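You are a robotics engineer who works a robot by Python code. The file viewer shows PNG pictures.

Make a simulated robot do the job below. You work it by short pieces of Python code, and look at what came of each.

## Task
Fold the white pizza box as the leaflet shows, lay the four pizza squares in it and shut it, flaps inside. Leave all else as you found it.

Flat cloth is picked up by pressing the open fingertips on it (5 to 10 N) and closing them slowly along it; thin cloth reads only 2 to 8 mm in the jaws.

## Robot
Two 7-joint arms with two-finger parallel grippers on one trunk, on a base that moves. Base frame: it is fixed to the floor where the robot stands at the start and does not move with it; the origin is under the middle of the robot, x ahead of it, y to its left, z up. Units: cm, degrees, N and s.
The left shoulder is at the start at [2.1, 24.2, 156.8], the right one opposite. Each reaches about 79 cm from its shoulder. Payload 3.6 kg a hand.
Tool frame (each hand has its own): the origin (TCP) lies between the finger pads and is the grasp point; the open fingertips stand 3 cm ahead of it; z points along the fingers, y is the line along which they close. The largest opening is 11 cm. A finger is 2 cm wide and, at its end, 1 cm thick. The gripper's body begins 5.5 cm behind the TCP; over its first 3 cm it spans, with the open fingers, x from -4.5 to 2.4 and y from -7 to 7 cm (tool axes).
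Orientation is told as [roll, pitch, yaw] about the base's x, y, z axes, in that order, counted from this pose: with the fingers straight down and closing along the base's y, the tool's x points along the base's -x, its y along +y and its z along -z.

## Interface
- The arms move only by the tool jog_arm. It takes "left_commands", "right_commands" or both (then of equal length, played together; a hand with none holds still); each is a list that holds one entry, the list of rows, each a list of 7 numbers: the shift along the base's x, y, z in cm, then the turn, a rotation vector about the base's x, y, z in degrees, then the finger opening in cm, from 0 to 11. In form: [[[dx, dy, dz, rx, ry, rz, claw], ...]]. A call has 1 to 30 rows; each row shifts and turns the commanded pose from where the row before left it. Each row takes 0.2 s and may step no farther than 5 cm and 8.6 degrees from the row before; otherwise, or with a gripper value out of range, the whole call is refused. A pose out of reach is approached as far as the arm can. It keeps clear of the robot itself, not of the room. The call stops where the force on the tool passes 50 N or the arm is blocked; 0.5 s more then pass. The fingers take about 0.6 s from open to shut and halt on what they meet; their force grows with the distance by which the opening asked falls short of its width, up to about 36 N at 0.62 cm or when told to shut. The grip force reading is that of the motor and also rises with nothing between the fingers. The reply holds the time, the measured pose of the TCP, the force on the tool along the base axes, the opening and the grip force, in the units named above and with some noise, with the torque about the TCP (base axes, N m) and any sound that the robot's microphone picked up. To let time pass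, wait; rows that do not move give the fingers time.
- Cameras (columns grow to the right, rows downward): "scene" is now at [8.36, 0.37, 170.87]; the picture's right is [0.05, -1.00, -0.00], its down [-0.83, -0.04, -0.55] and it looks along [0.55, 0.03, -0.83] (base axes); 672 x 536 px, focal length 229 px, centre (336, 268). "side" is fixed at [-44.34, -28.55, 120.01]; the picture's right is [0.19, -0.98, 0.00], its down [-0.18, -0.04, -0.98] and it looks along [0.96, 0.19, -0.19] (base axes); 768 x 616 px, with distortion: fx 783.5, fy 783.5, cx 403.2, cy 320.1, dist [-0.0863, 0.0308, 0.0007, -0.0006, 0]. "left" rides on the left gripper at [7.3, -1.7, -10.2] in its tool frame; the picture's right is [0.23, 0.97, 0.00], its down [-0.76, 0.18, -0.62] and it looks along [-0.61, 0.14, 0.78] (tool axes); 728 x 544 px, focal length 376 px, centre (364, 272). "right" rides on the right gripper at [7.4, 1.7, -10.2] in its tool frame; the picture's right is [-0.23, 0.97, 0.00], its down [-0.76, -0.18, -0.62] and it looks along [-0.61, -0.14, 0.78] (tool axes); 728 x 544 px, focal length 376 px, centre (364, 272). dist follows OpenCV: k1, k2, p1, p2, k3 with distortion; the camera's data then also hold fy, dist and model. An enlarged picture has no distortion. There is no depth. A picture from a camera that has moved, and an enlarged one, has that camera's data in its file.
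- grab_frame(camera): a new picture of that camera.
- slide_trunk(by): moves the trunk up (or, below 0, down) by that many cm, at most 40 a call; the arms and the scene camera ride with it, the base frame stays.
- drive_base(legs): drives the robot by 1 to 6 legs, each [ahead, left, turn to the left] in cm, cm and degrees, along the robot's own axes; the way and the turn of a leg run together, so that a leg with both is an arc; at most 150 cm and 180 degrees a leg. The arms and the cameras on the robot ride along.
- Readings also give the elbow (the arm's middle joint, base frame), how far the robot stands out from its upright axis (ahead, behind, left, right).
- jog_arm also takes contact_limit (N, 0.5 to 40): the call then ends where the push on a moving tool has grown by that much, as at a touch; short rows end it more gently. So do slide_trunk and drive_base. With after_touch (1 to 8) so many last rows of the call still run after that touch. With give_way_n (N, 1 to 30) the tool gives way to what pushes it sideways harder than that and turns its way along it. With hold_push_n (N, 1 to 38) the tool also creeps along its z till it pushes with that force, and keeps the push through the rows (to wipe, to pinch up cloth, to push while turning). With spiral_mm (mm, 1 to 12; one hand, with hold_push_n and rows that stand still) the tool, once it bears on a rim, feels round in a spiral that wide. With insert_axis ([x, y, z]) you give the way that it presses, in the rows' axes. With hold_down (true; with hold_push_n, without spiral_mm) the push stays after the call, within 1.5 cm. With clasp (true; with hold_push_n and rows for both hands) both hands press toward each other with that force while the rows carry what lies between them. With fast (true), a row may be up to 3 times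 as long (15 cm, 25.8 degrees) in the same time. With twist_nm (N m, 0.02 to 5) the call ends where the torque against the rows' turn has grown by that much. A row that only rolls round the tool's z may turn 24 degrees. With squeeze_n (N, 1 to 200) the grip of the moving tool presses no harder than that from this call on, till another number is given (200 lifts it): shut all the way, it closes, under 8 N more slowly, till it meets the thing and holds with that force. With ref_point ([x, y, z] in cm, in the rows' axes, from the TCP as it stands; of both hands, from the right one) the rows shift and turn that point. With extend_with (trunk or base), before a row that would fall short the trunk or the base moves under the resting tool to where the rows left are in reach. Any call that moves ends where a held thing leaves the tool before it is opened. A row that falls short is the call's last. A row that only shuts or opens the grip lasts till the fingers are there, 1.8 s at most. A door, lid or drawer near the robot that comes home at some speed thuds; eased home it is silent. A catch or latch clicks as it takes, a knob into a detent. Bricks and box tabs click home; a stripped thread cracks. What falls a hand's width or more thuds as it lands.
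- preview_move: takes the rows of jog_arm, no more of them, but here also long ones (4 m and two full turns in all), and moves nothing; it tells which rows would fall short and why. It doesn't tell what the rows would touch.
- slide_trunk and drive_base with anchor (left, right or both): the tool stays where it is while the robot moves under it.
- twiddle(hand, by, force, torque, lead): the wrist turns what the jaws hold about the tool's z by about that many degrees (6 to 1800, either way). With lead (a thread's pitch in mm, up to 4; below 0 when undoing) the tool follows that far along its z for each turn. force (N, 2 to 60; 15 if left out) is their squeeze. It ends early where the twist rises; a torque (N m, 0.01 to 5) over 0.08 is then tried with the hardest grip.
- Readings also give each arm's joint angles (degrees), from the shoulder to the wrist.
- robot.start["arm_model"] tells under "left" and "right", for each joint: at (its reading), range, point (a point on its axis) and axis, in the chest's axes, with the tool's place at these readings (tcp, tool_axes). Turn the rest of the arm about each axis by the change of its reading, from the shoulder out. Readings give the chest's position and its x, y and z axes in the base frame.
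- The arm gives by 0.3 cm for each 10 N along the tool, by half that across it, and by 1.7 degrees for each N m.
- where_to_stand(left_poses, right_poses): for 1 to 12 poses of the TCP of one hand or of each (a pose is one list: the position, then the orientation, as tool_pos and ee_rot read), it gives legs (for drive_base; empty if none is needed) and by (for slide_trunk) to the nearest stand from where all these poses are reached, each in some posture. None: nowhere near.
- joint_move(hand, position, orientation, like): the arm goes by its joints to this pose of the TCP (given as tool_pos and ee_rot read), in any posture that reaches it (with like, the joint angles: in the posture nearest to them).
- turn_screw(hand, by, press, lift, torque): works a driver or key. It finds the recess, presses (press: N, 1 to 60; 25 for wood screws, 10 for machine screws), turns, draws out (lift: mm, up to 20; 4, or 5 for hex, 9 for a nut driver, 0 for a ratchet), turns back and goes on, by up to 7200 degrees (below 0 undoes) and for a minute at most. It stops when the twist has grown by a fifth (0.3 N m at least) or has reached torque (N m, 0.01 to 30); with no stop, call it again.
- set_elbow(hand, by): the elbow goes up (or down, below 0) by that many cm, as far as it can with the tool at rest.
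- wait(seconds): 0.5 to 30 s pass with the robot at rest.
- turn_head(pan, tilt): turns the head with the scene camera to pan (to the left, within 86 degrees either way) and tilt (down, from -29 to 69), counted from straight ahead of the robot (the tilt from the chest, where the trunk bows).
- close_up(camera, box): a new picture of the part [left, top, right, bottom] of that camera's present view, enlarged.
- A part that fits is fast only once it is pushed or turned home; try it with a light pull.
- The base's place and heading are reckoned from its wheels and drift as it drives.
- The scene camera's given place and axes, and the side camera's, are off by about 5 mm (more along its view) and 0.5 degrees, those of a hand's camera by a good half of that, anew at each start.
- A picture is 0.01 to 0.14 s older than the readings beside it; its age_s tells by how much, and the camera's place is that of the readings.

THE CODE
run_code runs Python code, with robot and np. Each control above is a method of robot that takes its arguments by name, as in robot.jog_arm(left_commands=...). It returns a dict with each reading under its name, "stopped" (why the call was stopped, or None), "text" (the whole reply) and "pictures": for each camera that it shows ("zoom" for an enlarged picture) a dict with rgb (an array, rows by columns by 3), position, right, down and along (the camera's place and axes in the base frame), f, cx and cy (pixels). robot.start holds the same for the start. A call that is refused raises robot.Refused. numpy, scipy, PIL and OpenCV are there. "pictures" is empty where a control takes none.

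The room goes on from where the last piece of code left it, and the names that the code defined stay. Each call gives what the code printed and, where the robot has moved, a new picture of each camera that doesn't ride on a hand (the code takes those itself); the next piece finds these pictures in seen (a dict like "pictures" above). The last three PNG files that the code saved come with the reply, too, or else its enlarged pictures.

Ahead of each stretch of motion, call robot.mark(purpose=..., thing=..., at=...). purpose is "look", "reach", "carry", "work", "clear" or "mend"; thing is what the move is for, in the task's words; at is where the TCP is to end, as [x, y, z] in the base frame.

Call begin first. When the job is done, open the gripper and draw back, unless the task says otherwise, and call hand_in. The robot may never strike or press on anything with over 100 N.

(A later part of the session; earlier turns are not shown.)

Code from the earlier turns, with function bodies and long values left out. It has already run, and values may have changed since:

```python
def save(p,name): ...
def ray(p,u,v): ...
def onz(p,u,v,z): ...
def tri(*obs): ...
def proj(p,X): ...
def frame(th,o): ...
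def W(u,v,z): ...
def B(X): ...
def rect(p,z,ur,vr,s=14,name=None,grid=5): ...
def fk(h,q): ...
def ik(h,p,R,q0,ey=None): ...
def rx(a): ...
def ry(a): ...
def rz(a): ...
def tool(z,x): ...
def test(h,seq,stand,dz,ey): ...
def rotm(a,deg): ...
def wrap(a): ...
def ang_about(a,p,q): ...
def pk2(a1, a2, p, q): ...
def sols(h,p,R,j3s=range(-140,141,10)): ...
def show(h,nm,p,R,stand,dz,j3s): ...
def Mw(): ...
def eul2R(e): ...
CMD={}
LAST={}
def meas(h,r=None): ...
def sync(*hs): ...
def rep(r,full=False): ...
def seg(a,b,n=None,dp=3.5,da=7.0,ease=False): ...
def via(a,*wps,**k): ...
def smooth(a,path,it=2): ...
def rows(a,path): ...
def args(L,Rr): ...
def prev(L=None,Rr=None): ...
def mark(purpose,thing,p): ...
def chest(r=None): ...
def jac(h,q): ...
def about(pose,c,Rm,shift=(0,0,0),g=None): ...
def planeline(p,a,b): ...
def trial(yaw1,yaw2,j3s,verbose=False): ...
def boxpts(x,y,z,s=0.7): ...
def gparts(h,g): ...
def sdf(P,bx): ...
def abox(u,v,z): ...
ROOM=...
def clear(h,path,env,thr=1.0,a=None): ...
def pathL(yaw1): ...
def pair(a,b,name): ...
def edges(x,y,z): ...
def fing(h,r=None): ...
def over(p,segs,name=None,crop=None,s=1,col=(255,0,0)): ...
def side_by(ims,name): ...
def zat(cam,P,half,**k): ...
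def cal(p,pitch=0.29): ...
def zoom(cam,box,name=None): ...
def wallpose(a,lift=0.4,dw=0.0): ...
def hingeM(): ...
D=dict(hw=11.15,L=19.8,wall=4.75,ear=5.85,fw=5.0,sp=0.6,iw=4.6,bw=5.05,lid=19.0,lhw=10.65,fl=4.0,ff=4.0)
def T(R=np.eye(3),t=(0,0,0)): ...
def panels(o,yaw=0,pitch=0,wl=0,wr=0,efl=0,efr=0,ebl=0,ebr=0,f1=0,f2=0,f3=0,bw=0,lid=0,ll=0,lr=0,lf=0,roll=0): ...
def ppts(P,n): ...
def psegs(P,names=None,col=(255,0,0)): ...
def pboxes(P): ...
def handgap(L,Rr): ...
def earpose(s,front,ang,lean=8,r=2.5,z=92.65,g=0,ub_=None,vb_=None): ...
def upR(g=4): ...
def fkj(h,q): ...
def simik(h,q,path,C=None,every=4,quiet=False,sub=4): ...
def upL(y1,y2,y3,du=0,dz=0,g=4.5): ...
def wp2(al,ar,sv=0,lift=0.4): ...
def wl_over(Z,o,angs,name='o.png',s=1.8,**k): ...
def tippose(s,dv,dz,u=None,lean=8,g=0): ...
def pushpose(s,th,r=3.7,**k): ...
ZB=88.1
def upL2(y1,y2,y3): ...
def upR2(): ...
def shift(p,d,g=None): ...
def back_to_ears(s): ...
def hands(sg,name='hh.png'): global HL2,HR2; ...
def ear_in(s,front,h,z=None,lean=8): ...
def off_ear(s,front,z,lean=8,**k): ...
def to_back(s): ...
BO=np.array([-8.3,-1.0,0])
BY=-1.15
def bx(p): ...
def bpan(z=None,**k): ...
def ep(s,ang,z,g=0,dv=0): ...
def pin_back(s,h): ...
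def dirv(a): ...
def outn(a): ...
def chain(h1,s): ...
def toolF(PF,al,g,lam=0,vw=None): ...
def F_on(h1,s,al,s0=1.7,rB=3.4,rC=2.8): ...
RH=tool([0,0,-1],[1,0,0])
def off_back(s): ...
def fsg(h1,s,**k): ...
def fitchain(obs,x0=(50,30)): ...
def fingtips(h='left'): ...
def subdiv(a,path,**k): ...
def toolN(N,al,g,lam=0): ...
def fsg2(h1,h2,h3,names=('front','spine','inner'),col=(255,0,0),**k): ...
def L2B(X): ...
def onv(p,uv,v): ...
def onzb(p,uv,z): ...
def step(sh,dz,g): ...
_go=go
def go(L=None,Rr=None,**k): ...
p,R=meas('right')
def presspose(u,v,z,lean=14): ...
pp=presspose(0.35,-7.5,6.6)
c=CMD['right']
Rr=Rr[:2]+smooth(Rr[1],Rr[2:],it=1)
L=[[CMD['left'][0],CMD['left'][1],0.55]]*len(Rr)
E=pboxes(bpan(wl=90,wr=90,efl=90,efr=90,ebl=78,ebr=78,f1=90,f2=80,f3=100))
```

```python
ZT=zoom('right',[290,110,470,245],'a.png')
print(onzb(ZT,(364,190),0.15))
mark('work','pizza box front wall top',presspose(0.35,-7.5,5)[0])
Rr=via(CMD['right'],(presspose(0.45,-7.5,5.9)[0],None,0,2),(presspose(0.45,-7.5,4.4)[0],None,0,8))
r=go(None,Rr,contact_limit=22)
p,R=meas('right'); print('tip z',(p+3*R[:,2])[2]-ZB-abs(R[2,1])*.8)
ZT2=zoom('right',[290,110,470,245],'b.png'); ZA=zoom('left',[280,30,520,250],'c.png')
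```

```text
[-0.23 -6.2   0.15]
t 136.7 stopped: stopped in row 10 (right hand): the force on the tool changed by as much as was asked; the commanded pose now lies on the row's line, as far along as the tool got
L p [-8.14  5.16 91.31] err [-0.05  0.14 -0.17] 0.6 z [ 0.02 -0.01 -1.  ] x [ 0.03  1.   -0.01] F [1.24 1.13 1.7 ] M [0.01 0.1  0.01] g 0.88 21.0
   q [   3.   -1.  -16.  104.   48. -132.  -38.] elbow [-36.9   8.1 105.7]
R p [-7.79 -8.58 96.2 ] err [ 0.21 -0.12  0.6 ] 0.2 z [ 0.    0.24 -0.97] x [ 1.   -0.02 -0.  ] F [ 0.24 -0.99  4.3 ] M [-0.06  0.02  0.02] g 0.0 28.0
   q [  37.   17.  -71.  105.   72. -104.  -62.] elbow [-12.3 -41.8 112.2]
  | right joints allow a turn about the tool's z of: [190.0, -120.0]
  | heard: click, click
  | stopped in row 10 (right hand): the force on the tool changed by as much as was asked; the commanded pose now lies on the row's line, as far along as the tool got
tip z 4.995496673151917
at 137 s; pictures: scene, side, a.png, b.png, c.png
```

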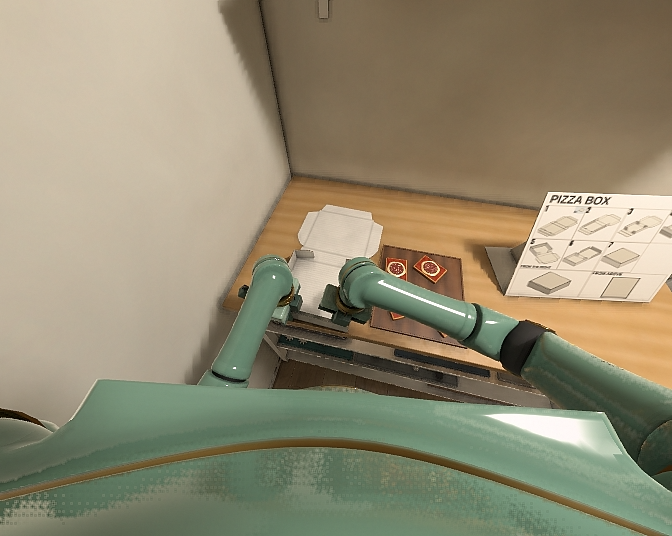

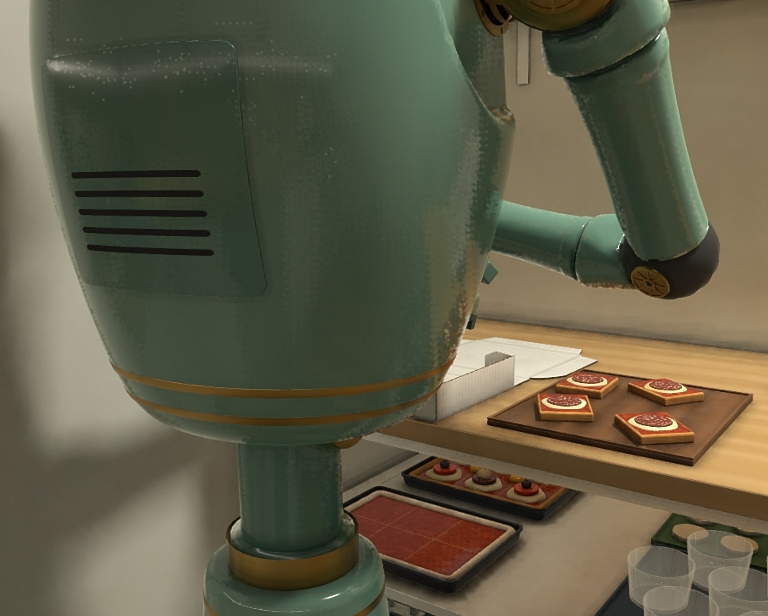

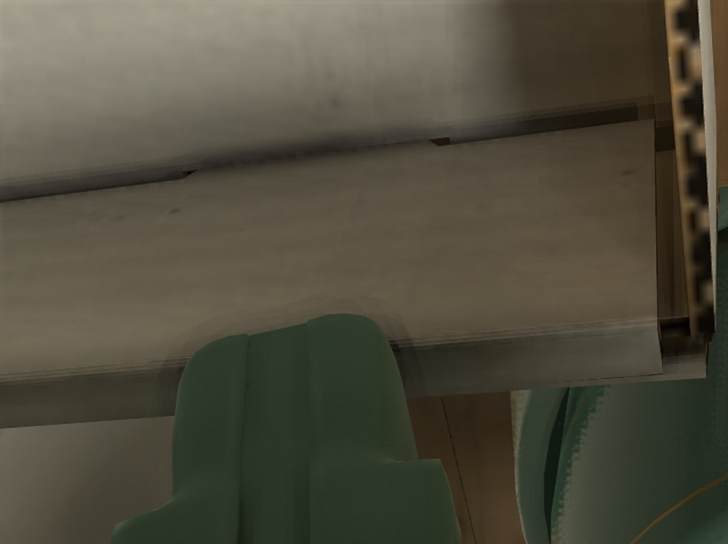

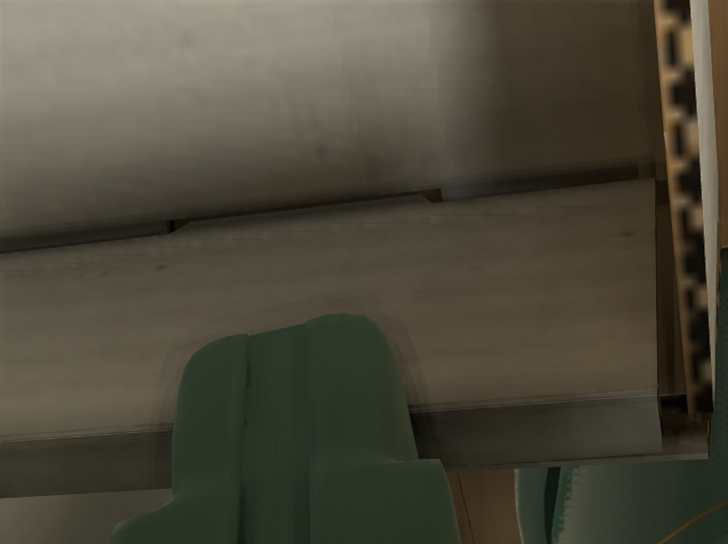

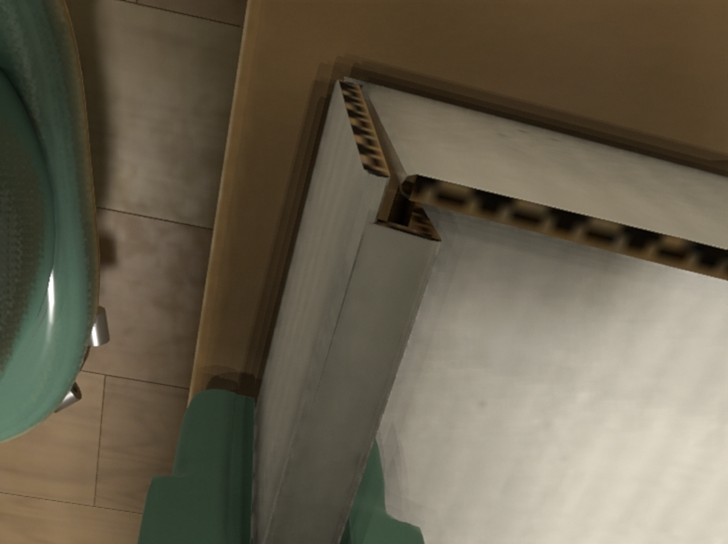

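```python
LG=[CMD['left'][0].copy(),CMD['left'][1].copy(),0.45]   # left grip on the front wall, box at BO0,BY0
BO0=BO.copy(); BY0=BY
def boxT(du=0,dv=0,dz=0,tilt=0,yaw=None):
    return T(rz(BY0 if yaw is None else yaw)@ry(-tilt),[BO0[0]+du,BO0[1]+dv,ZB+dz])
def app(M,p): return [(M@[*p[0],1])[:3],M[:3,:3]@p[1],p[2]]
LGloc=app(np.linalg.inv(boxT()),LG)
def lidT(M,b,l): return M@T(ry(-b),(D['L'],0,0))@T(ry(-l),(D['bw'],0,0))
def flapR(Ml,ang,a=11,d=1.4,g=0,back=0,beta=0):
    zt=np.array([np.sin(np.radians(beta)),np.cos(np.radians(beta)),0])
    loc=[np.array([a,-d,0])-(3+back)*zt,tool(zt,[1,0,0]),g]
    return app(Ml@T(rx(-ang),(0,-D['lhw'],0)),loc)
def flapL(Ml,ang,a=18.2,d=2.5,g=0,back=0):
    return app(Ml@T(rx(ang),(0,D['lhw'],0)),[np.array([a+back,d,0]),tool([-1,0,0],[0,1,0]),g])
def flapF(Ml,ang,v=-3.5,d=1.5,g=0,back=0,lean=14,cam=1):
    zt=np.array([-np.cos(np.radians(lean)),np.sin(np.radians(lean)),0])
    return app(Ml@T(ry(-ang),(D['lid'],0,0)),[np.array([d,v,0])-(3+back)*zt,tool(zt,[0,-cam,0]),g])
TIL=48
ts=[0,0,0,0]+list(np.linspace(0,1,15)[1:]); ee=lambda t:0.5*t+0.5*(0.5-0.5*np.cos(np.pi*t))
L=[app(boxT(dz=2.0*min(1,3*t),tilt=TIL*ee(t)),LGloc) for t in ts]
Ml=lidT(boxT(dz=2,tilt=TIL),-11,-8); pr=flapR(Ml,0,g=6,back=7); print(pr[0],flapR(Ml,0)[0])
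c=CMD['right']
Rr=via(c,(c[0]+[0,-.5,2],None,0,1),(c[0]+[2,-12,6],rx(15)@c[1],2,4),(pr[0]+[-3,-2,-2],pr[1],6,11),(pr[0],pr[1],6,2)); Rr=smooth(c,Rr,it=1)
ol=simik('left',LAST['left_joint angles'],L,every=6); orr=simik('right',LAST['right_joint angles'],Rr,every=6)
prev(L,Rr); handgap(L,Rr)
# the rest of the plan, by the model
M2=boxT(du=1.5,dv=-1.3,yaw=0)
rest=via(Rr[-1],(*flapR(Ml,0)[:2],0,3))+[flapR(lidT(boxT(du=1.5*t,dv=-1.3*t,dz=2*(1-t),tilt=TIL*(1-t)),-11+101*t,-8*(1-t)),0) for t in np.linspace(0,1,12)]
Mv=lidT(M2,72,18); rest+=[flapR(Mv,a) for a in range(0,111,10)]+[flapR(Mv,a) for a in (95,80,62)]
rest+=via(rest[-1],(*flapR(Mv,62,back=5)[:2],3,2),(*flapF(Mv,0,back=4)[:2],3,14),(*flapF(Mv,0)[:2],3,2))+[flapF(Mv,a) for a in range(0,131,10)]
o=simik('right',orr[-1][0],rest,every=4)
restL=[app(boxT(du=1.5*t,dv=-1.3*t,dz=2*(1-t),tilt=TIL*(1-t)),LGloc) for t in np.linspace(0,1,10)]
restL+=via(restL[-1],(restL[-1][0]+[0,0,6],None,3,3),(*flapL(Mv,0,back=5)[:2],3,10),(*flapL(Mv,0)[:2],3,2))+[flapL(Mv,a) for a in range(0,111,10)]
o=simik('left',ol[-1][0],restL,every=4)
```

```text
[ 18.15 -23.59 113.19] [ 18.3  -16.59 113.19]
left 5 [   0.    2.  -18.  109.   45. -126.  -39.] [-38.5   9.4 105.5]
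left 11 [-11.  16. -27. 121.  24. -87. -44.] [-46.1  15.7 106.7]
left 17 [-21.  22. -30. 119.  -6. -51. -42.] [-51.1  17.5 108.6]
right 5 [ 26.  48. -51. 124.  82. -76. -93.] [-17.  -57.8 117.1]
right 11 [  21.   45.  -30.   98.  124.  -61. -161.] [-18.2 -57.2 115.7]
right 17 [  39.   27.  -24.   60.  152.  -88. -184.] [-10.5 -48.2 115.9]
preview: 18 every row is in reach
hand gap (5.71, 0, 'wrist', 'body')
right 3 [  41.   21.  -27.   59.  144.  -81. -185.] [ -9.6 -44.3 115.4]
right 7 [  41.   18.  -22.   56.  142.  -85. -207.] [ -9.6 -43.2 115.1]
right 11 [  34.   16.  -17.   58.  139.  -88. -231.] [-12.1 -42.9 112.7]
right 15 [  33.   12.  -13.   50.  138.  -94. -253.] [-12.8 -41.2 112. ]
right 19 [   3.    1.   -5.   92.   99.  -40. -255.] [-28.4 -38.4 105.6]
right 23 [  -4.  -12.  -19.   93.   74.   21. -278.] [-33.5 -31.3 106.3]
right 27 [  -1.  -20.  -21.   84.   57.   43. -278.] [-32.6 -26.9 107.7]
right 31 [  -7.   13.  -27.  106.  101.   13. -281.] [-33.1 -44.3 106. ]
right 35 [   4.    0.  -33.  114.  125.   69. -316.] [-28.4 -36.3 105.7]
right 39 [  21.  -25.  -19.  105.  108.  112. -329.] [-22.8 -22.5 111.4]
right 43 [  48.  -35.    6.   81.   89.  148. -330.] [-14.6 -17.3 121.2]
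right 47 [  58.  -33.   16.   65.   99.  148. -312.] [-11.4 -18.2 124.1]
right 51 [  31.  -41.   -0.   96.  111.  112. -301.] [-21.8 -15.7 117.7]
right 55 [   2.  -29.  -21.  106.  129.   51. -271.] [-31.9 -22.  110.1]
right 59 [   0.  -45.   12.   81.  134.  -42. -253.] [-33.4 -16.9 114.1]
right 61 [  15.  -35.   21.   54.  157.  -77. -258.] [-26.1 -20.  112.1]
left 3 [-12.  17. -29. 119.  18. -79. -44.] [-46.6  16.  106.9]
left 7 [  -1.    4.  -22.  110.   39. -115.  -41.] [-39.4  10.4 105.5]
left 11 [   5.   -9.  -13.  107.   48. -143.  -35.] [-34.8   4.3 106.3]
left 15 [  21.  -23.    1.  102.   50. -164.  -33.] [-26.3  -0.4 110.4]
left 19 [  44.  -24.   13.   83.   49. -170.  -31.] [-17.1   0.9 117.5]
left 23 [  59.  -14.    7.   59.   51. -155.  -33.] [-12.4   7.1 122.7]
left 27 [  55.  -15.    9.   62.   45. -151.  -18.] [-13.4   6.3 121. ]
left 31 [  54.  -22.   18.   68.   31. -150.   14.] [-14.1   2.6 120.9]
left 35 [  54.  -29.   25.   69.   17. -144.   46.] [-14.4  -0.2 121.8]
left 36 [  55.  -30.   27.   68.   14. -143.   55.] [-14.4  -0.7 122.2]
at 137 s; pictures: scene, side
```

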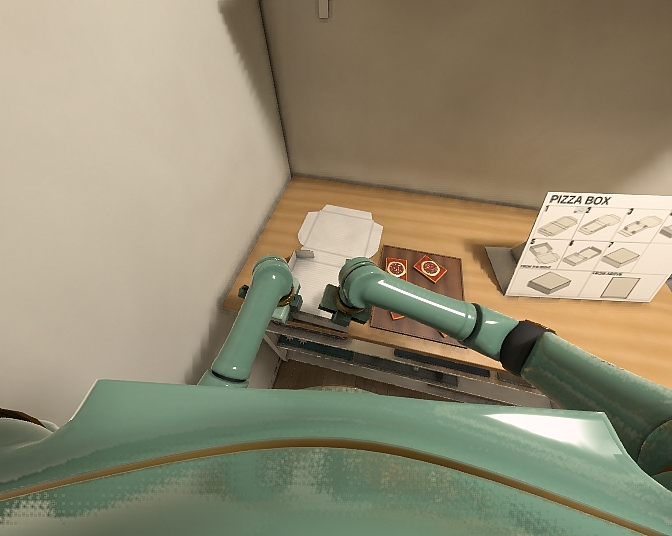

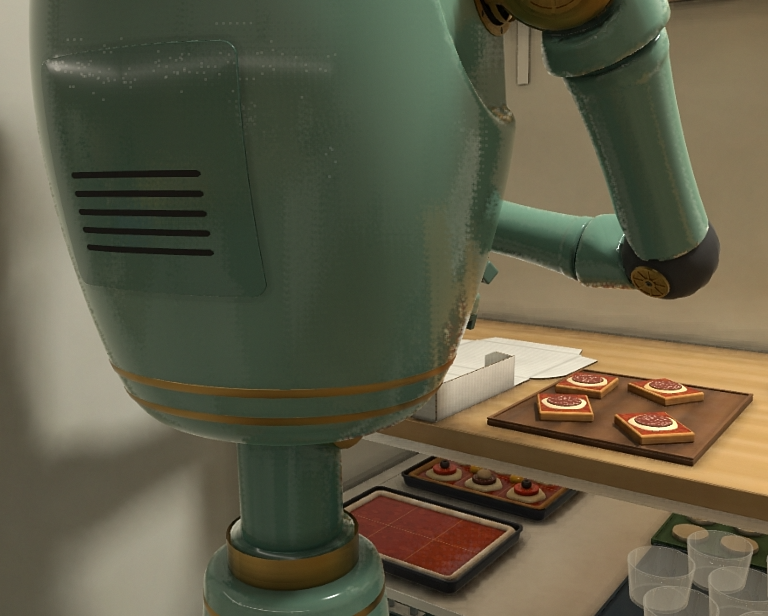

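```python
s=robot.grab_frame(camera='scene')['pictures']['scene']; save(s,'s.png')
l=robot.grab_frame(camera='left')['pictures']['left']; r_=robot.grab_frame(camera='right')['pictures']['right']
side_by([l['rgb'],r_['rgb']],'lr.png')
Z0=zoom('scene',[180,90,560,400],'z.png')
print(LAST['text'])
```

```text
Traceback (most recent call last):
  File "code77", line 4, in <module>
    side_by([l['rgb'],r_['rgb']],'lr.png')
    ~~~~~~~^^^^^^^^^^^^^^^^^^^^^^^^^^^^^^^
  File "code26", line 19, in side_by
    w=sum(i.size[0] for i in ims);hh=max(i.size[1] for i in ims);o=Image.new('RGB',(w,hh));x=0
  File "code26", line 19, in <genexpr>
    w=sum(i.size[0] for i in ims);hh=max(i.size[1] for i in ims);o=Image.new('RGB',(w,hh));x=0
          ~~~~~~^^^
TypeError: 'int' object is not subscriptable
at 137 s; pictures: s.png
```

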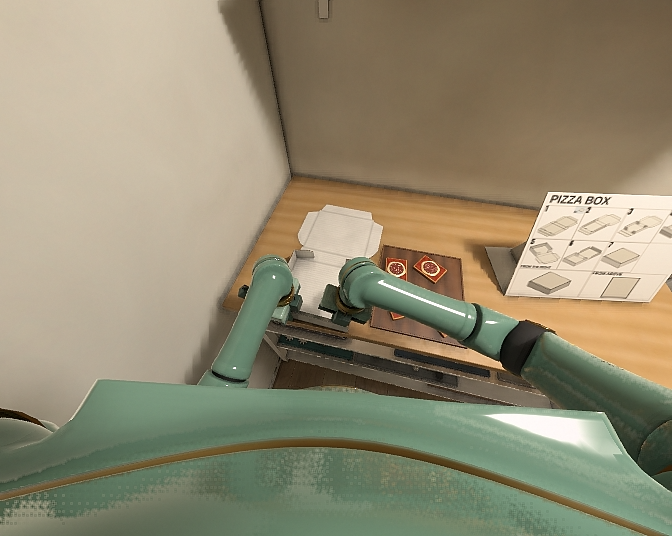

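```python
Z0=zoom('scene',[220,180,480,370],'z.png')
Z1=zoom('scene',[495,180,672,320],'z1.png')
hands([])
```

```text
at 137 s; pictures: z.png, z1.png, hh.png
```

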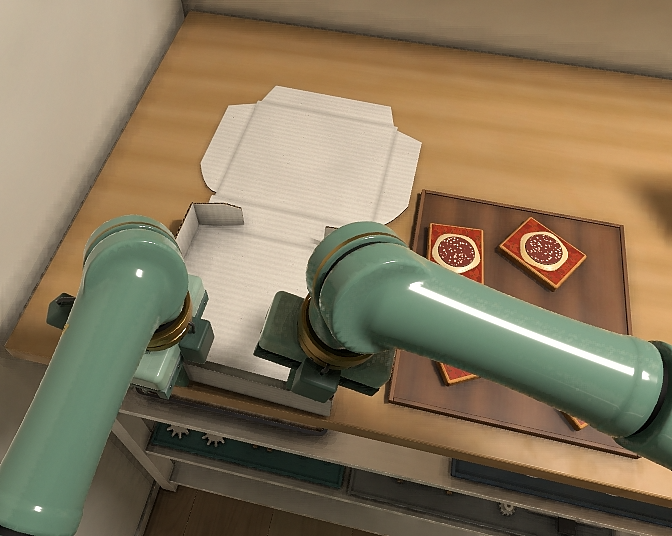

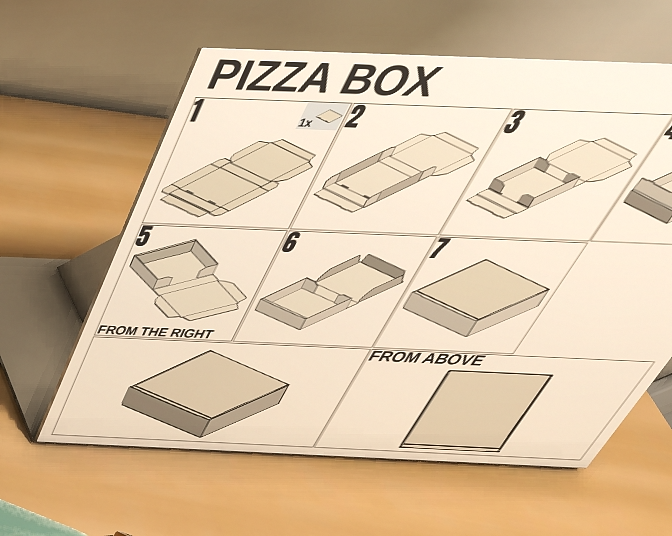

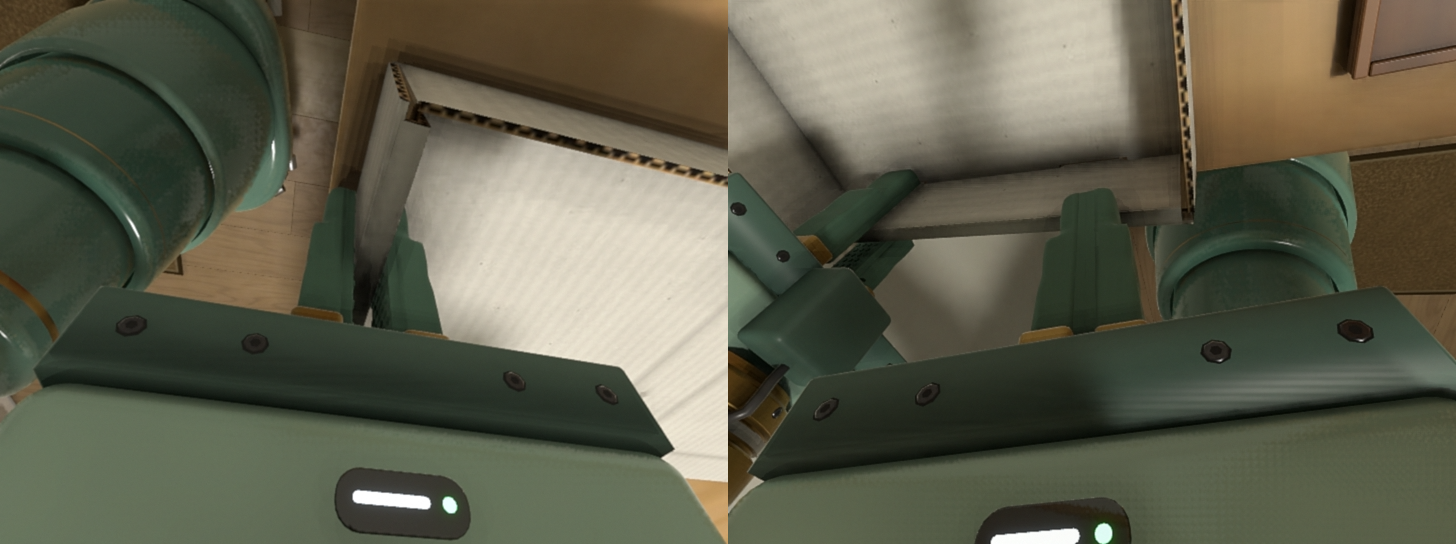

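```python
print(LG,LGloc,BO0,BY0)
qL0=np.array(LAST['left_joint angles']);qR0=np.array(LAST['right_joint angles'])
def fside(Ml,ang,d=2.3,vt=-7.0,g=0,back=0,cam=1):
    # right hand pinches the front flap's right end, tool along +v of the box
    return app(Ml@T(ry(-ang),(D['lid'],0,0)),[np.array([d,vt-3-back,0]),tool([0,1,0],[cam,0,0]),g])
def fobl(Ml,s,ang,a=11,d=2.0,beta=45,g=0,back=0,cam=1):
    # side flap s=+1 left, -1 right; beta 0 from the side, 90 from the front end; fingertip centre at (a,d)
    zt=np.array([-np.sin(np.radians(beta)),-s*np.cos(np.radians(beta)),0]); xt=cam*np.array([np.cos(np.radians(beta)),-s*np.sin(np.radians(beta)),0])
    return app(Ml@T(rx(s*ang),(0,s*D['lhw'],0)),[np.array([a,s*d,0])-(3+back)*zt,tool(zt,xt),g])
def qual(h,q,path,C=None,lab='',pr=True):
    o=simik(h,q,path,C=C,quiet=True); Q=np.array([x[0] for x in o]); E=np.array([x[1] for x in o])
    c,Rc=C or chest(); bend=[];rch=[]
    for qq in Q:
        P,R,pts,J=fkj(h,qq); f=pts[5]-pts[4]; bend.append(np.degrees(np.arccos(f@R[:,2]/np.linalg.norm(f)))); rch.append(np.linalg.norm(pts[5]-pts[1]))
    if pr: print(lab,h[0],len(path),'min',Q.min(0).round().astype(int),'max',Q.max(0).round().astype(int),'end',Q[-1].round().astype(int),'bend',int(min(bend)),int(max(bend)),'reach %.1f'%max(rch),'elb',E[-1].round().astype(int),'vmax %.0f zmin %.0f'%(E[:,1].max(),E[:,2].min()))
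    return Q[-1]
def droop(tilt): 
    e=np.cos(np.radians(tilt-15))/np.cos(np.radians(33)); return -11*e,-8*e
for tilt,yaw in ((48,-25),(38,-28),(45,-15)):
  for cam in (1,-1):
    print('---',tilt,yaw,cam)
    M1=boxT(0,0,2.5,tilt,yaw); b0,l0=droop(tilt)
    L1=[app(boxT(0,0,2.5*min(1,3*t),tilt*t,BY0+(yaw-BY0)*t*t),LGloc) for t in np.linspace(0,1,13)[1:]]
    ql=qual('left',qL0,L1,lab='tilt')
    P1=fside(lidT(M1,b0,l0),0,cam=cam); print(P1[0].round(1))
    R1=via(CMD['right'],(CMD['right'][0]+[0,-8,6],None,None),(P1[0]-6*P1[1][:,2],P1[1],None),P1)
    qr=qual('right',qR0,R1,lab='reach')
    L2=[];R2=[]
    for t in np.linspace(0,1,21)[1:]:
        M=boxT(1.5*t,-1.3*t,2.5*min(1,3*(1-t)),tilt*(1-t),yaw*(1-t)**2); L2.append(app(M,LGloc)); R2.append(fside(lidT(M,b0+(85-b0)*t,l0+(30-l0)*t),0,cam=cam))
    ql=qual('left',ql,L2,lab='down'); qr=qual('right',qr,R2,lab='raise')
    Ml=lidT(M,85,30)
    qr=qual('right',qr,[fside(Ml,a,cam=cam) for a in np.linspace(0,135,18)],lab='fold')
```

```text
[array([-8.09,  5.02, 91.48]), array([[ 0.03,  1.  ,  0.03],
       [ 1.  , -0.03, -0.01],
       [-0.01,  0.03, -1.  ]]), 0.45] [array([0.09, 6.02, 3.38]), array([[ 0.01,  1.  ,  0.03],
       [ 1.  , -0.01, -0.01],
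       [-0.01,  0.03, -1.  ]]), 0.45] [-8.3 -1.   0. ] -1.15
--- 48 -25 1
tilt l 12 min [ -12    1  -31  108   27 -126  -74] max [  1  34 -18 121  45 -42 -39] end [-11  34 -31 115  28 -42 -74] bend 36 101 reach 39.9 elb [-46  25 110] vmax 25 zmin 105
[ 20.  -25.2 118.7]
reach r 17 min [  18   22  -70   87   76 -110 -177] max [ 39  55 -11 127 134 -41 -57] end [  28   34  -18   87  127  -50 -176] bend 35 90 reach 47.5 elb [-15 -52 114] vmax -44 zmin 113
down l 20 min [ -12   -4  -30  101   26 -130  -71] max [  4  32 -16 120  44 -48 -38] end [   4   -4  -16  101   44 -130  -38] bend 41 103 reach 42.6 elb [-36   7 106] vmax 23 zmin 105
raise r 20 min [  14   13  -21   76  120  -76 -257] max [  42   32  -14   97  129  -54 -179] end [  14   13  -14   97  120  -76 -257] bend 46 64 reach 50.9 elb [-21 -43 108] vmax -43 zmin 108
fold r 18 min [   9   -5  -14   89  115 -102 -390] max [  14   13    4   98  120  -76 -257] end [  12   -5    4   89  115 -102 -390] bend 64 84 reach 46.8 elb [-24 -35 107] vmax -35 zmin 106
--- 48 -25 -1
tilt l 12 min [ -12    1  -31  108   27 -126  -74] max [  1  34 -18 121  45 -42 -39] end [-11  34 -31 115  28 -42 -74] bend 36 101 reach 39.9 elb [-46  25 110] vmax 25 zmin 105
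[ 20.  -25.2 118.7]
reach r 30 min [  28   22  -70   86   76 -110  -60] max [ 40  54 -32 124 159 -35 -17] end [ 37  47 -41  87 152 -35 -17] bend 30 90 reach 48.0 elb [-13 -57 120] vmax -44 zmin 113
down l 20 min [ -12   -4  -30  101   26 -130  -71] max [  4  32 -16 120  44 -48 -38] end [   4   -4  -16  101   44 -130  -38] bend 41 103 reach 42.6 elb [-36   7 106] vmax 23 zmin 105
raise r 20 min [ 21  28 -43  76 131 -57 -89] max [ 50  44 -32  97 151 -39 -18] end [ 21  28 -32  97 131 -57 -89] bend 33 48 reach 50.9 elb [-18 -49 111] vmax -49 zmin 111
fold r 18 min [  11    6  -32   89  120  -85 -216] max [ 21  28  -8  98 131 -57 -89] end [  12    6   -8   89  120  -85 -216] bend 48 71 reach 46.8 elb [-23 -40 107] vmax -40 zmin 107
--- 38 -28 1
tilt l 12 min [  -7    1  -28  108   36 -128  -77] max [  1  29 -18 119  46 -64 -39] end [ -7  29 -28 116  41 -64 -77] bend 54 102 reach 40.1 elb [-44  23 109] vmax 23 zmin 105
[ 22.8 -28.8 111.3]
reach r 17 min [  15   22  -70   69   76 -110 -180] max [ 39  54 -10 125 142 -42 -57] end [  28   29  -14   69  137  -58 -180] bend 36 90 reach 52.7 elb [-15 -50 113] vmax -44 zmin 113
down l 20 min [  -7   -4  -27  101   36 -130  -73] max [  5  27 -17 119  44 -68 -37] end [   5   -4  -17  101   44 -130  -37] bend 58 103 reach 42.6 elb [-36   7 106] vmax 22 zmin 105
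raise r 20 min [  14   12  -19   59  120  -78 -256] max [  46   27  -13   97  136  -62 -183] end [  14   12  -13   97  120  -78 -256] bend 52 65 reach 55.2 elb [-22 -43 107] vmax -43 zmin 107
fold r 18 min [   9   -6  -13   89  114 -103 -389] max [  14   12    5   98  120  -78 -256] end [  12   -6    5   89  114 -103 -389] bend 65 85 reach 46.8 elb [-24 -34 107] vmax -34 zmin 106
--- 38 -28 -1
tilt l 12 min [  -7    1  -28  108   36 -128  -77] max [  1  29 -18 119  46 -64 -39] end [ -7  29 -28 116  41 -64 -77] bend 54 102 reach 40.1 elb [-44  23 109] vmax 23 zmin 105
[ 22.8 -28.8 111.3]
reach r 31 min [  37   22 -101   69 -129 -115 -132] max [ 67  65 -67 131  84 -27 -56] end [  67   50 -100   69 -129  -49  -57] bend 23 93 reach 52.7 elb [ -8 -56 127] vmax -44 zmin 113
down l 20 min [  -7   -4  -27  101   36 -130  -73] max [  5  27 -17 119  44 -68 -37] end [   5   -4  -17  101   44 -130  -37] bend 58 103 reach 42.6 elb [-36   7 106] vmax 22 zmin 105
raise r 20 min [  56   36 -102   59 -164  -56 -146] max [  80   47  -87   97 -132  -35  -56] end [  56   45  -87   97 -164  -35 -146] bend 30 47 reach 55.2 elb [ -9 -55 123] vmax -50 zmin 123
fold r 18 min [  30   35  -87   89 -205  -46 -250] max [  56   45  -53   98 -164  -34 -146] end [  30   35  -53   89 -205  -46 -250] bend 29 39 reach 46.8 elb [-15 -52 114] vmax -52 zmin 114
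--- 45 -15 1
tilt l 12 min [ -15    1  -29  108   17 -127  -60] max [  1  28 -18 121  46 -52 -39] end [-15  28 -29 119  17 -52 -60] bend 44 101 reach 40.0 elb [-48  22 109] vmax 22 zmin 105
[ 25.3 -20.4 116.5]
reach r 17 min [  28   20  -70   55   76 -110 -180] max [ 45  45 -15 124 139 -59 -57] end [  45   20  -18   55  134  -73 -180] bend 50 90 reach 55.9 elb [ -8 -44 117] vmax -44 zmin 113
down l 20 min [ -14   -4  -29  101   18 -130  -59] max [  5  27 -16 121  44 -57 -38] end [   5   -4  -16  101   44 -130  -38] bend 48 103 reach 42.6 elb [-36   7 106] vmax 21 zmin 105
raise r 20 min [  13    9  -18   53  119  -82 -254] max [  50   19  -10   97  134  -75 -183] end [  13    9  -10   97  119  -82 -254] bend 63 68 reach 56.2 elb [-22 -41 107] vmax -41 zmin 107
fold r 18 min [   9   -8  -10   89  114 -106 -388] max [  13    9    8   98  119  -82 -254] end [  12   -8    8   89  114 -106 -388] bend 68 87 reach 46.8 elb [-24 -33 107] vmax -33 zmin 106
--- 45 -15 -1
tilt l 12 min [ -15    1  -29  108   17 -127  -60] max [  1  28 -18 121  46 -52 -39] end [-15  28 -29 119  17 -52 -60] bend 44 101 reach 40.0 elb [-48  22 109] vmax 22 zmin 105
[ 25.3 -20.4 116.5]
reach r 30 min [  37   22  -70   55   76 -110  -60] max [ 52  38 -42 124 164 -61 -13] end [ 52  30 -45  55 160 -61 -14] bend 51 90 reach 55.9 elb [ -7 -48 120] vmax -44 zmin 113
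down l 20 min [ -14   -4  -29  101   18 -130  -59] max [  5  27 -16 121  44 -57 -38] end [   5   -4  -16  101   44 -130  -38] bend 48 103 reach 42.6 elb [-36   7 106] vmax 21 zmin 105
raise r 20 min [ 21  26 -45  53 131 -65 -89] max [ 56  29 -32  97 159 -56 -16] end [ 21  28 -32  97 131 -57 -89] bend 48 55 reach 56.2 elb [-18 -49 111] vmax -46 zmin 111
fold r 18 min [  11    7  -32   89  120  -85 -216] max [ 21  28  -8  98 131 -57 -89] end [  12    7   -8   89  120  -85 -216] bend 48 71 reach 46.8 elb [-23 -40 107] vmax -40 zmin 107
at 137 s; pictures: none, as the robot has not moved
```

```python
s=cal(robot.grab_frame(camera='scene')['pictures']['scene'])
for px in [(506,296),(651,303),(485,247),(485,256)]: print(px,B(onz(s,*px,87.9)).round(1))
for z in (105,110,115,120): print('top',z,B(onz(s,548,193,z)).round(1))
def tiltpath(du,dv,dz,tilt,yaw,n=13):
    return [boxT(du*t,dv*t,dz*min(1,2.5*t),tilt*t,BY0+(yaw-BY0)*t*t) for t in np.linspace(0,1,n)[1:]]
for du,dv,dz,tilt,yaw in ((0,-6,5,45,-15),(0,-8,6,45,-15),(0,-8,8,45,-10),(-2,-8,8,42,-12),(0,-8,8,50,-10),(2,-8,6,45,-20),(0,-10,6,40,-18)):
    Ms=tiltpath(du,dv,dz,tilt,yaw); print('--',du,dv,dz,tilt,yaw)
    qual('left',qL0,[app(M,LGloc) for M in Ms],lab='tilt')
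    P1=fside(lidT(Ms[-1],*droop(tilt)),0); w=P1[0]-19*P1[1][:,2]; print('   P',P1[0].round(1),'wrist',w.round(1),np.linalg.norm(w-[-32,-39,137]).round(1))
c,Rc=chest()
Ms=tiltpath(0,-8,6,45,-15)
for cam in (1,-1):
    P1=fside(lidT(Ms[-1],*droop(45)),0,cam=cam)
    print('cam',cam)
    for q,e,ok in sols('right',Rc.T@(P1[0]-c),Rc.T@P1[1],range(-70,11,20)): print(q.round(),(Rc@e+c).round(),ok)
```

```text
(506, 296) [ 13.3 -56.4  87.9]
(651, 303) [ 20.8 -98.3  87.9]
(485, 247) [ 32.1 -52.5  87.9]
(485, 256) [ 27.9 -52.   87.9]
top 105 [ 42.3 -63.3 105. ]
top 110 [ 34.4 -57.8 110. ]
top 115 [ 26.6 -52.3 115. ]
top 120 [ 18.8 -46.9 120. ]
-- 0 -6 5 45 -15
tilt l 12 min [ -11    0  -38  109   10 -128  -50] max [  1  24 -18 125  46 -63 -38] end [-11  24 -38 123  10 -63 -50] bend 53 102 reach 39.7 elb [-46  19 108] vmax 19 zmin 105
   P [ 25.3 -26.4 119. ] wrist [ 20.4 -44.7 119. ] 55.7
-- 0 -8 6 45 -15
tilt l 12 min [  -9    0  -42  109    9 -129  -46] max [  1  22 -18 126  46 -67 -38] end [ -9  22 -42 124   9 -67 -46] bend 57 102 reach 39.6 elb [-46  18 107] vmax 18 zmin 105
   P [ 25.3 -28.4 120. ] wrist [ 20.4 -46.7 120. ] 55.6
-- 0 -8 8 45 -10
tilt l 12 min [ -10   -1  -43  110    6 -130  -39] max [  1  20 -18 129  46 -75 -36] end [-10  20 -43 127   6 -75 -39] bend 63 103 reach 39.4 elb [-46  17 107] vmax 17 zmin 105
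   P [ 26.8 -25.4 122. ] wrist [ 23.5 -44.1 122. ] 57.7
-- -2 -8 8 42 -12
tilt l 12 min [ -11   -1  -43  110   10 -131  -41] max [  1  21 -18 131  46 -79 -36] end [-11  21 -43 130  10 -79 -41] bend 66 103 reach 39.3 elb [-47  18 107] vmax 18 zmin 105
   P [ 25.6 -26.9 119.8] wrist [ 21.7 -45.4 119.8] 56.7
-- 0 -8 8 50 -10
tilt l 12 min [ -12    0  -44  110   -3 -129  -39] max [  1  22 -18 129  46 -66 -37] end [-12  22 -44 126  -3 -66 -38] bend 56 103 reach 39.2 elb [-47  18 107] vmax 18 zmin 105
   P [ 24.2 -24.9 125.6] wrist [ 20.9 -43.6 125.6] 54.4
-- 2 -8 6 45 -20
tilt l 12 min [  -5    0  -40  109   17 -129  -54] max [  1  22 -18 123  46 -66 -38] end [ -4  22 -40 120  17 -66 -54] bend 55 102 reach 39.8 elb [-43  19 107] vmax 19 zmin 105
   P [ 25.5 -31.2 120. ] wrist [ 19.  -49.1 120. ] 54.7
-- 0 -10 6 40 -18
tilt l 12 min [  -5   -1  -44  109   17 -129  -48] max [  1  19 -18 124  46 -77 -37] end [ -5  19 -44 123  17 -77 -48] bend 65 103 reach 39.8 elb [-43  17 107] vmax 17 zmin 105
   P [ 26.4 -32.8 116.3] wrist [ 20.5 -50.8 116.3] 57.7
cam 1
[  64.   45.  -70.   58. -171.  -64.  158.] [ -7. -54. 126.] False
[ 64.  45. -70.  58. -26.  64. -56.] [ -7. -54. 126.] True
[ 55.  41. -50.  58. 171. -67. 169.] [ -8. -53. 123.] False
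[ 55.  41. -50.  58. -46.  67. -48.] [ -8. -53. 123.] True
[ 48.  35. -30.  58. 153. -73. 179.] [ -8. -51. 120.] False
[ 48.  35. -30.  58. -67.  73. -42.] [ -8. -51. 120.] True
[  44.   26.  -10.   58.  137.  -84. -171.] [ -8. -48. 118.] True
[ 44.  26. -10.  58. -91.  84. -40.] [ -8. -48. 118.] True
[  44.   16.   10.   58.  123.  -98. -163.] [ -8. -43. 117.] True
[  44.   16.   10.   58. -117.   98.  -43.] [ -8. -43. 117.] True
cam -1
[  64.   45.  -70.   58. -171.  -64.  -22.] [ -7. -54. 126.] False
[ 64.  45. -70.  58. -26.  64. 124.] [ -7. -54. 126.] True
[ 55.  41. -50.  58. 171. -67. -11.] [ -8. -53. 123.] False
[ 55.  41. -50.  58. -46.  67. 132.] [ -8. -53. 123.] True
[ 48.  35. -30.  58. 153. -73.  -1.] [ -8. -51. 120.] True
[ 48.  35. -30.  58. -67.  73. 138.] [ -8. -51. 120.] True
[ 44.  26. -10.  58. 137. -84.   9.] [ -8. -48. 118.] True
[ 44.  26. -10.  58. -91.  84. 140.] [ -8. -48. 118.] True
[ 44.  16.  10.  58. 123. -98.  17.] [ -8. -43. 117.] True
[  44.   16.   10.   58. -117.   98.  137.] [ -8. -43. 117.] True
at 137 s; pictures: none, as the robot has not moved
```

```python
Ms=tiltpath(0,-8,6,45,-15); b0,l0=droop(45)
P1=fside(lidT(Ms[-1],b0,l0),0,cam=-1)
def downpath(t,du=1.5,dv=-1.3):
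    return boxT(du*t,-8+(dv+8)*t,6*min(1,2.5*(1-t)),45*(1-t),-15*(1-t)**2)
for j3 in (-30,-50):
  q=[x[0] for x in sols('right',Rc.T@(P1[0]-c),Rc.T@P1[1],[j3]) if x[0][5]>0][0]
  print('=====',q.round())
  R2=[fside(lidT(downpath(t),b0+(88-b0)*t,l0+(26-l0)*t),0,cam=-1) for t in np.linspace(0,1,21)[1:]]
  qr=qual('right',q,R2,lab='raise'); M=downpath(1); Ml=lidT(M,70,44)
  qr=qual('right',qr,[fside(Ml,a,cam=-1) for a in list(np.linspace(0,133,18))+list(np.linspace(133,80,8))],lab='fold')
  a0=fside(Ml,80,cam=-1); a1=fside(Ml,80,cam=-1,back=7)
  for beta in (45,60):
   for cam in (1,-1):
    p0=fobl(Ml,-1,0,12,2,beta,back=4,cam=cam); p1=fobl(Ml,-1,0,12,2,beta,cam=cam)
    q2=qual('right',qr,via(a0,a1,p0,p1),lab='regrip %d %d'%(beta,cam))
    q2=qual('right',q2,[fobl(Ml,-1,a,12,2,beta,cam=cam) for a in list(np.linspace(0,115,16))+list(np.linspace(115,60,8))],lab='   fold')
    q2=qual('right',q2,[fobl(lidT(M,70-25*t,44-20*t),-1,60,12,2,beta,cam=cam) for t in np.linspace(0,1,8)],lab='   back')
    for x in (1,-1):
        pz=[np.array([14,-23,91.]),tool([0.35,0,-1],[x,0,0]),0]
        qual('right',q2,via(fobl(lidT(M,45,24),-1,60,12,2,beta,cam=cam),pz),lab='      pizza %d'%x)
print('left')
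ql=qual('left',qL0,[app(m,LGloc) for m in Ms]+[app(downpath(t),LGloc) for t in np.linspace(0,1,21)[1:]],lab='tilt')
g0=app(M,LGloc)
for beta in (90,80):
    p0=fobl(Ml,1,0,15.2,2.4,beta,back=4); p1=fobl(Ml,1,0,15.2,2.4,beta); print(p0[0],p1[0],p1[1][:,0])
    q2=qual('left',ql,via(g0,(g0[0]+[0,3,8],None,None),(p0[0]+[-5,3,0],p0[1],None),p0,p1),lab='reach')
    q2=qual('left',q2,[fobl(Ml,1,a,15.2,2.4,beta) for a in list(np.linspace(0,115,16))+list(np.linspace(115,60,8))],lab='   fold')
```

```text
0  116 -207   48  160] bend 6 57 reach 46.4 elb [-36 -35 106] vmax -8 zmin 105
   back r 8 min [  -9   -6  -20   82 -207   48  145] max [  36   -4  -12  116 -200  110  160] end [  36   -4  -12   82 -200  110  145] bend 40 90 reach 49.1 elb [-13 -32 113] vmax -32 zmin 106
      pizza 1 r 23 min [  36   -2  -59   75 -198   86   32] max [  40   23  -13   82 -178  110  139] end [  40   23  -59   77 -178   86   32] bend 72 90 reach 51.2 elb [-11 -45 114] vmax -33 zmin 113
      pizza -1 r 6 min [  21   -6  -11   77 -218   94  149] max [  33   -4   -7   83 -203  108  171] end [  21   -6   -7   77 -218   94  171] bend 78 88 reach 50.7 elb [-20 -33 109] vmax -33 zmin 109
regrip 60 1 r 21 min [  14   28  -62   93 -154   65  -43] max [ 48  44 -23 117 -77  75 -27] end [  46   39  -62  110 -154   72  -43] bend 55 63 reach 45.6 elb [-10 -52 119] vmax -50 zmin 110
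   fold r 24 min [  19   -4  -62   98 -259   72  -43] max [  46   39  -50  118 -154  118   39] end [  23   23  -55  117 -216   91   11] bend 60 95 reach 43.7 elb [-18 -46 110] vmax -32 zmin 107
   back r 8 min [  23   10  -55   65 -216   91  -19] max [  56   23  -41  117 -169  109   11] end [  56   10  -41   65 -169  109  -19] bend 76 89 reach 53.8 elb [ -5 -37 120] vmax -37 zmin 110
      pizza 1 r 6 min [  30   12  -41   70 -193   92  -13] max [  51   15  -38   77 -173  107   16] end [  30   14  -38   77 -193   92   16] bend 77 88 reach 52.6 elb [-15 -41 111] vmax -38 zmin 111
      pizza -1 r 23 min [  54   11  -83   64 -168   76 -131] max [  57   27  -43   77 -160  109  -25] end [  54   27  -83   77 -161   76 -131] bend 64 89 reach 54.1 elb [ -7 -46 119] vmax -38 zmin 119
regrip 60 -1 r 18 min [  10   25  -37   93 -168   42  -30] max [ 29  38 -22 120 -77  95 113] end [  28   25  -37  110 -168   90  112] bend 36 79 reach 45.6 elb [-15 -47 112] vmax -47 zmin 110
   fold r 24 min [  -2  -28  -37   98 -268   78  112] max [  28   25  -26  118 -168   90  214] end [   3    0  -29  117 -220   82  161] bend 65 75 reach 43.7 elb [-29 -36 106] vmax -23 zmin 106
   back r 8 min [   3   -3  -29   65 -220   82  140] max [  48    0  -16  117 -202  122  161] end [  48   -3  -16   65 -202  122  140] bend 68 98 reach 53.8 elb [ -8 -32 117] vmax -32 zmin 106
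      pizza 1 r 23 min [  38   -2  -56   64 -200   87   30] max [  48   22  -18   77 -180  122  134] end [  38   22  -56   77 -180   87   30] bend 73 98 reach 54.1 elb [-11 -44 114] vmax -32 zmin 114
      pizza -1 r 6 min [  21   -5  -15   70 -217   94  145] max [  43   -3   -9   77 -205  119  172] end [  21   -5   -9   77 -217   94  172] bend 78 96 reach 52.6 elb [-19 -33 108] vmax -32 zmin 108
===== [ 55.  41. -50.  58. -46.  67. 132.]
raise r 20 min [ 27  35 -51  57 -63  47  57] max [ 60  40 -44  97 -47  68 129] end [ 27  35 -44  97 -63  47  57] bend 40 57 reach 55.5 elb [-16 -52 114] vmax -50 zmin 114
fold r 26 min [ 21  24 -44  86 -77  49 -83] max [ 29  34 -32  94 -62  62  55] end [ 22  28 -36  92 -73  56 -26] bend 42 52 reach 48.0 elb [-18 -49 111] vmax -48 zmin 110
regrip 45 1 r 20 min [  17   32  -55   93 -133   52  -56] max [ 38  49 -30 113 -68  64 -29] end [  38   42  -55  106 -133   52  -56] bend 44 54 reach 45.6 elb [-13 -54 118] vmax -52 zmin 112
   fold r 24 min [ -14  -37  -55   91 -290   41  -56] max [  38   42  -19  117 -133   58   60] end [  -4    4  -28  116 -215   52   -4] bend 35 49 reach 46.4 elb [-32 -40 105] vmax -19 zmin 105
   back r 8 min [  -4    4  -28   82 -215   52  -24] max [  38    6  -22  116 -189  105   -4] end [  38    4  -22   82 -189  105  -24] bend 44 87 reach 49.1 elb [-11 -36 113] vmax -36 zmin 105
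      pizza 1 r 6 min [  23    3  -22   77 -208   95  -20] max [  35    5  -20   83 -192  104    1] end [  23    3  -20   77 -208   95    1] bend 79 86 reach 50.7 elb [-18 -37 109] vmax -36 zmin 109
      pizza -1 r 23 min [  39    6  -70   75 -186   82 -140] max [  46   25  -24   82 -169  105  -30] end [  46   25  -70   77 -170   82 -140] bend 68 86 reach 51.2 elb [ -9 -45 116] vmax -37 zmin 113
regrip 45 -1 r 17 min [  15   32  -50   93 -135   28  -32] max [ 35  51 -30 114 -68  63 121] end [  35   40  -50  106 -135   55  121] bend 24 53 reach 45.6 elb [-13 -54 117] vmax -52 zmin 112
   fold r 24 min [ -16  -42  -50   91 -294   31  121] max [  35   40  -14  117 -135   55  243] end [  -6    1  -26  116 -212   51  171] bend 26 47 reach 46.4 elb [-34 -38 106] vmax -18 zmin 106
   back r 8 min [  -6    1  -26   82 -212   51  152] max [  38    3  -19  116 -192  107  171] end [  38    2  -19   82 -192  107  152] bend 43 88 reach 49.1 elb [-12 -35 113] vmax -35 zmin 106
      pizza 1 r 23 min [  38    3  -66   75 -190   83   37] max [  44   25  -20   82 -172  107  147] end [  44   25  -66   77 -172   83   37] bend 70 87 reach 51.2 elb [-10 -45 116] vmax -36 zmin 113
      pizza -1 r 6 min [  22    0  -18   77 -211   95  156] max [  34    2  -16   83 -196  106  178] end [  22    0  -16   77 -211   95  178] bend 79 87 reach 50.7 elb [-18 -35 109] vmax -35 zmin 109
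regrip 60 1 r 21 min [  17   32  -68   93 -152   59  -39] max [ 53  46 -30 117 -68  71 -29] end [  51   40  -68  110 -152   68  -39] bend 50 60 reach 45.6 elb [ -9 -53 121] vmax -52 zmin 112
   fold r 24 min [  25    0  -68   98 -257   68  -39] max [  51   40  -56  118 -152  124   40] end [  28   26  -60  117 -215   92   16] bend 57 100 reach 43.7 elb [-16 -47 111] vmax -34 zmin 109
   back r 8 min [  28   12  -60   65 -215   92  -16] max [  58   26  -46  117 -163  106   16] end [  58   12  -46   65 -163  106  -16] bend 77 87 reach 53.8 elb [ -5 -38 121] vmax -38 zmin 111
      pizza 1 r 6 min [  33   14  -46   70 -188   91   -9] max [  53   17  -45   77 -167  104   21] end [  33   17  -45   77 -188   91   21] bend 76 85 reach 52.6 elb [-13 -43 112] vmax -39 zmin 112
      pizza -1 r 23 min [  57   13  -88   64 -162   73 -128] max [  59   27  -48   77 -156  106  -22] end [  57   27  -88   77 -158   73 -128] bend 62 87 reach 54.1 elb [ -6 -46 120] vmax -38 zmin 120
regrip 60 -1 r 18 min [  15   32  -46   93 -162   25  -32] max [ 35  49 -30 120 -68  87 124] end [  35   32  -46  110 -162   83  123] bend 22 73 reach 45.6 elb [-13 -50 115] vmax -50 zmin 112
   fold r 24 min [   6  -17  -46   98 -265   82  123] max [  35   32  -35  118 -162   98  215] end [  10   11  -39  117 -219   86  174] bend 68 81 reach 43.7 elb [-24 -41 106] vmax -27 zmin 106
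   back r 8 min [  10    3  -39   65 -219   86  149] max [  51   11  -26  117 -188  118  174] end [  51    3  -26   65 -188  118  149] bend 72 95 reach 53.8 elb [ -7 -34 118] vmax -34 zmin 106
      pizza 1 r 23 min [  45    4  -68   64 -186   83   38] max [  51   25  -28   77 -171  117  143] end [  45   25  -68   77 -171   83   38] bend 69 95 reach 54.1 elb [ -9 -45 116] vmax -35 zmin 116
      pizza -1 r 6 min [  24    3  -26   70 -207   95  154] max [  45    5  -21   77 -191  115  181] end [  24    3  -21   77 -207   95  181] bend 79 93 reach 52.6 elb [-18 -37 109] vmax -35 zmin 109
left
tilt l 32 min [  -9   -4  -42  101    9 -130  -46] max [  5  22 -17 126  46 -67 -38] end [   5   -4  -17  101   44 -130  -38] bend 57 103 reach 42.6 elb [-36   7 106] vmax 18 zmin 105
[  5.7   10.75 113.13] [  7.32  10.75 109.47] [-0. -1.  0.]
reach l 33 min [   5  -17  -14  105   47 -223 -149] max [  31   13   -3  123  129 -139  -35] end [  28   -4   -7  105  129 -223 -144] bend 107 119 reach 41.2 elb [-24  10 110] vmax 18 zmin 106
   fold l 24 min [  23  -34   -7  105  108 -237 -144] max [  28   -4   12  110  129 -223  -47] end [  23  -21    5  109  114 -227  -98] bend 99 107 reach 41.2 elb [-25   1 111] vmax 10 zmin 110
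[  5.74  11.97 113.03] [  7.34  11.27 109.43] [-0.07 -0.98  0.16]
reach l 33 min [   5  -46  -13  104    4 -163  -36] max [  54   -7   57  120   51 -119   77] end [  48  -44   50  104    4 -119   77] bend 96 117 reach 41.7 elb [-18  -7 122] vmax 6 zmin 106
   fold l 24 min [  48  -68   50  104  -23 -119   77] max [ 51 -44  66 116   4 -74 163] end [ 48 -57  60 115  -5 -98 115] bend 62 96 reach 41.7 elb [-21 -13 125] vmax -7 zmin 122
at 137 s; pictures: none, as the robot has not moved
```

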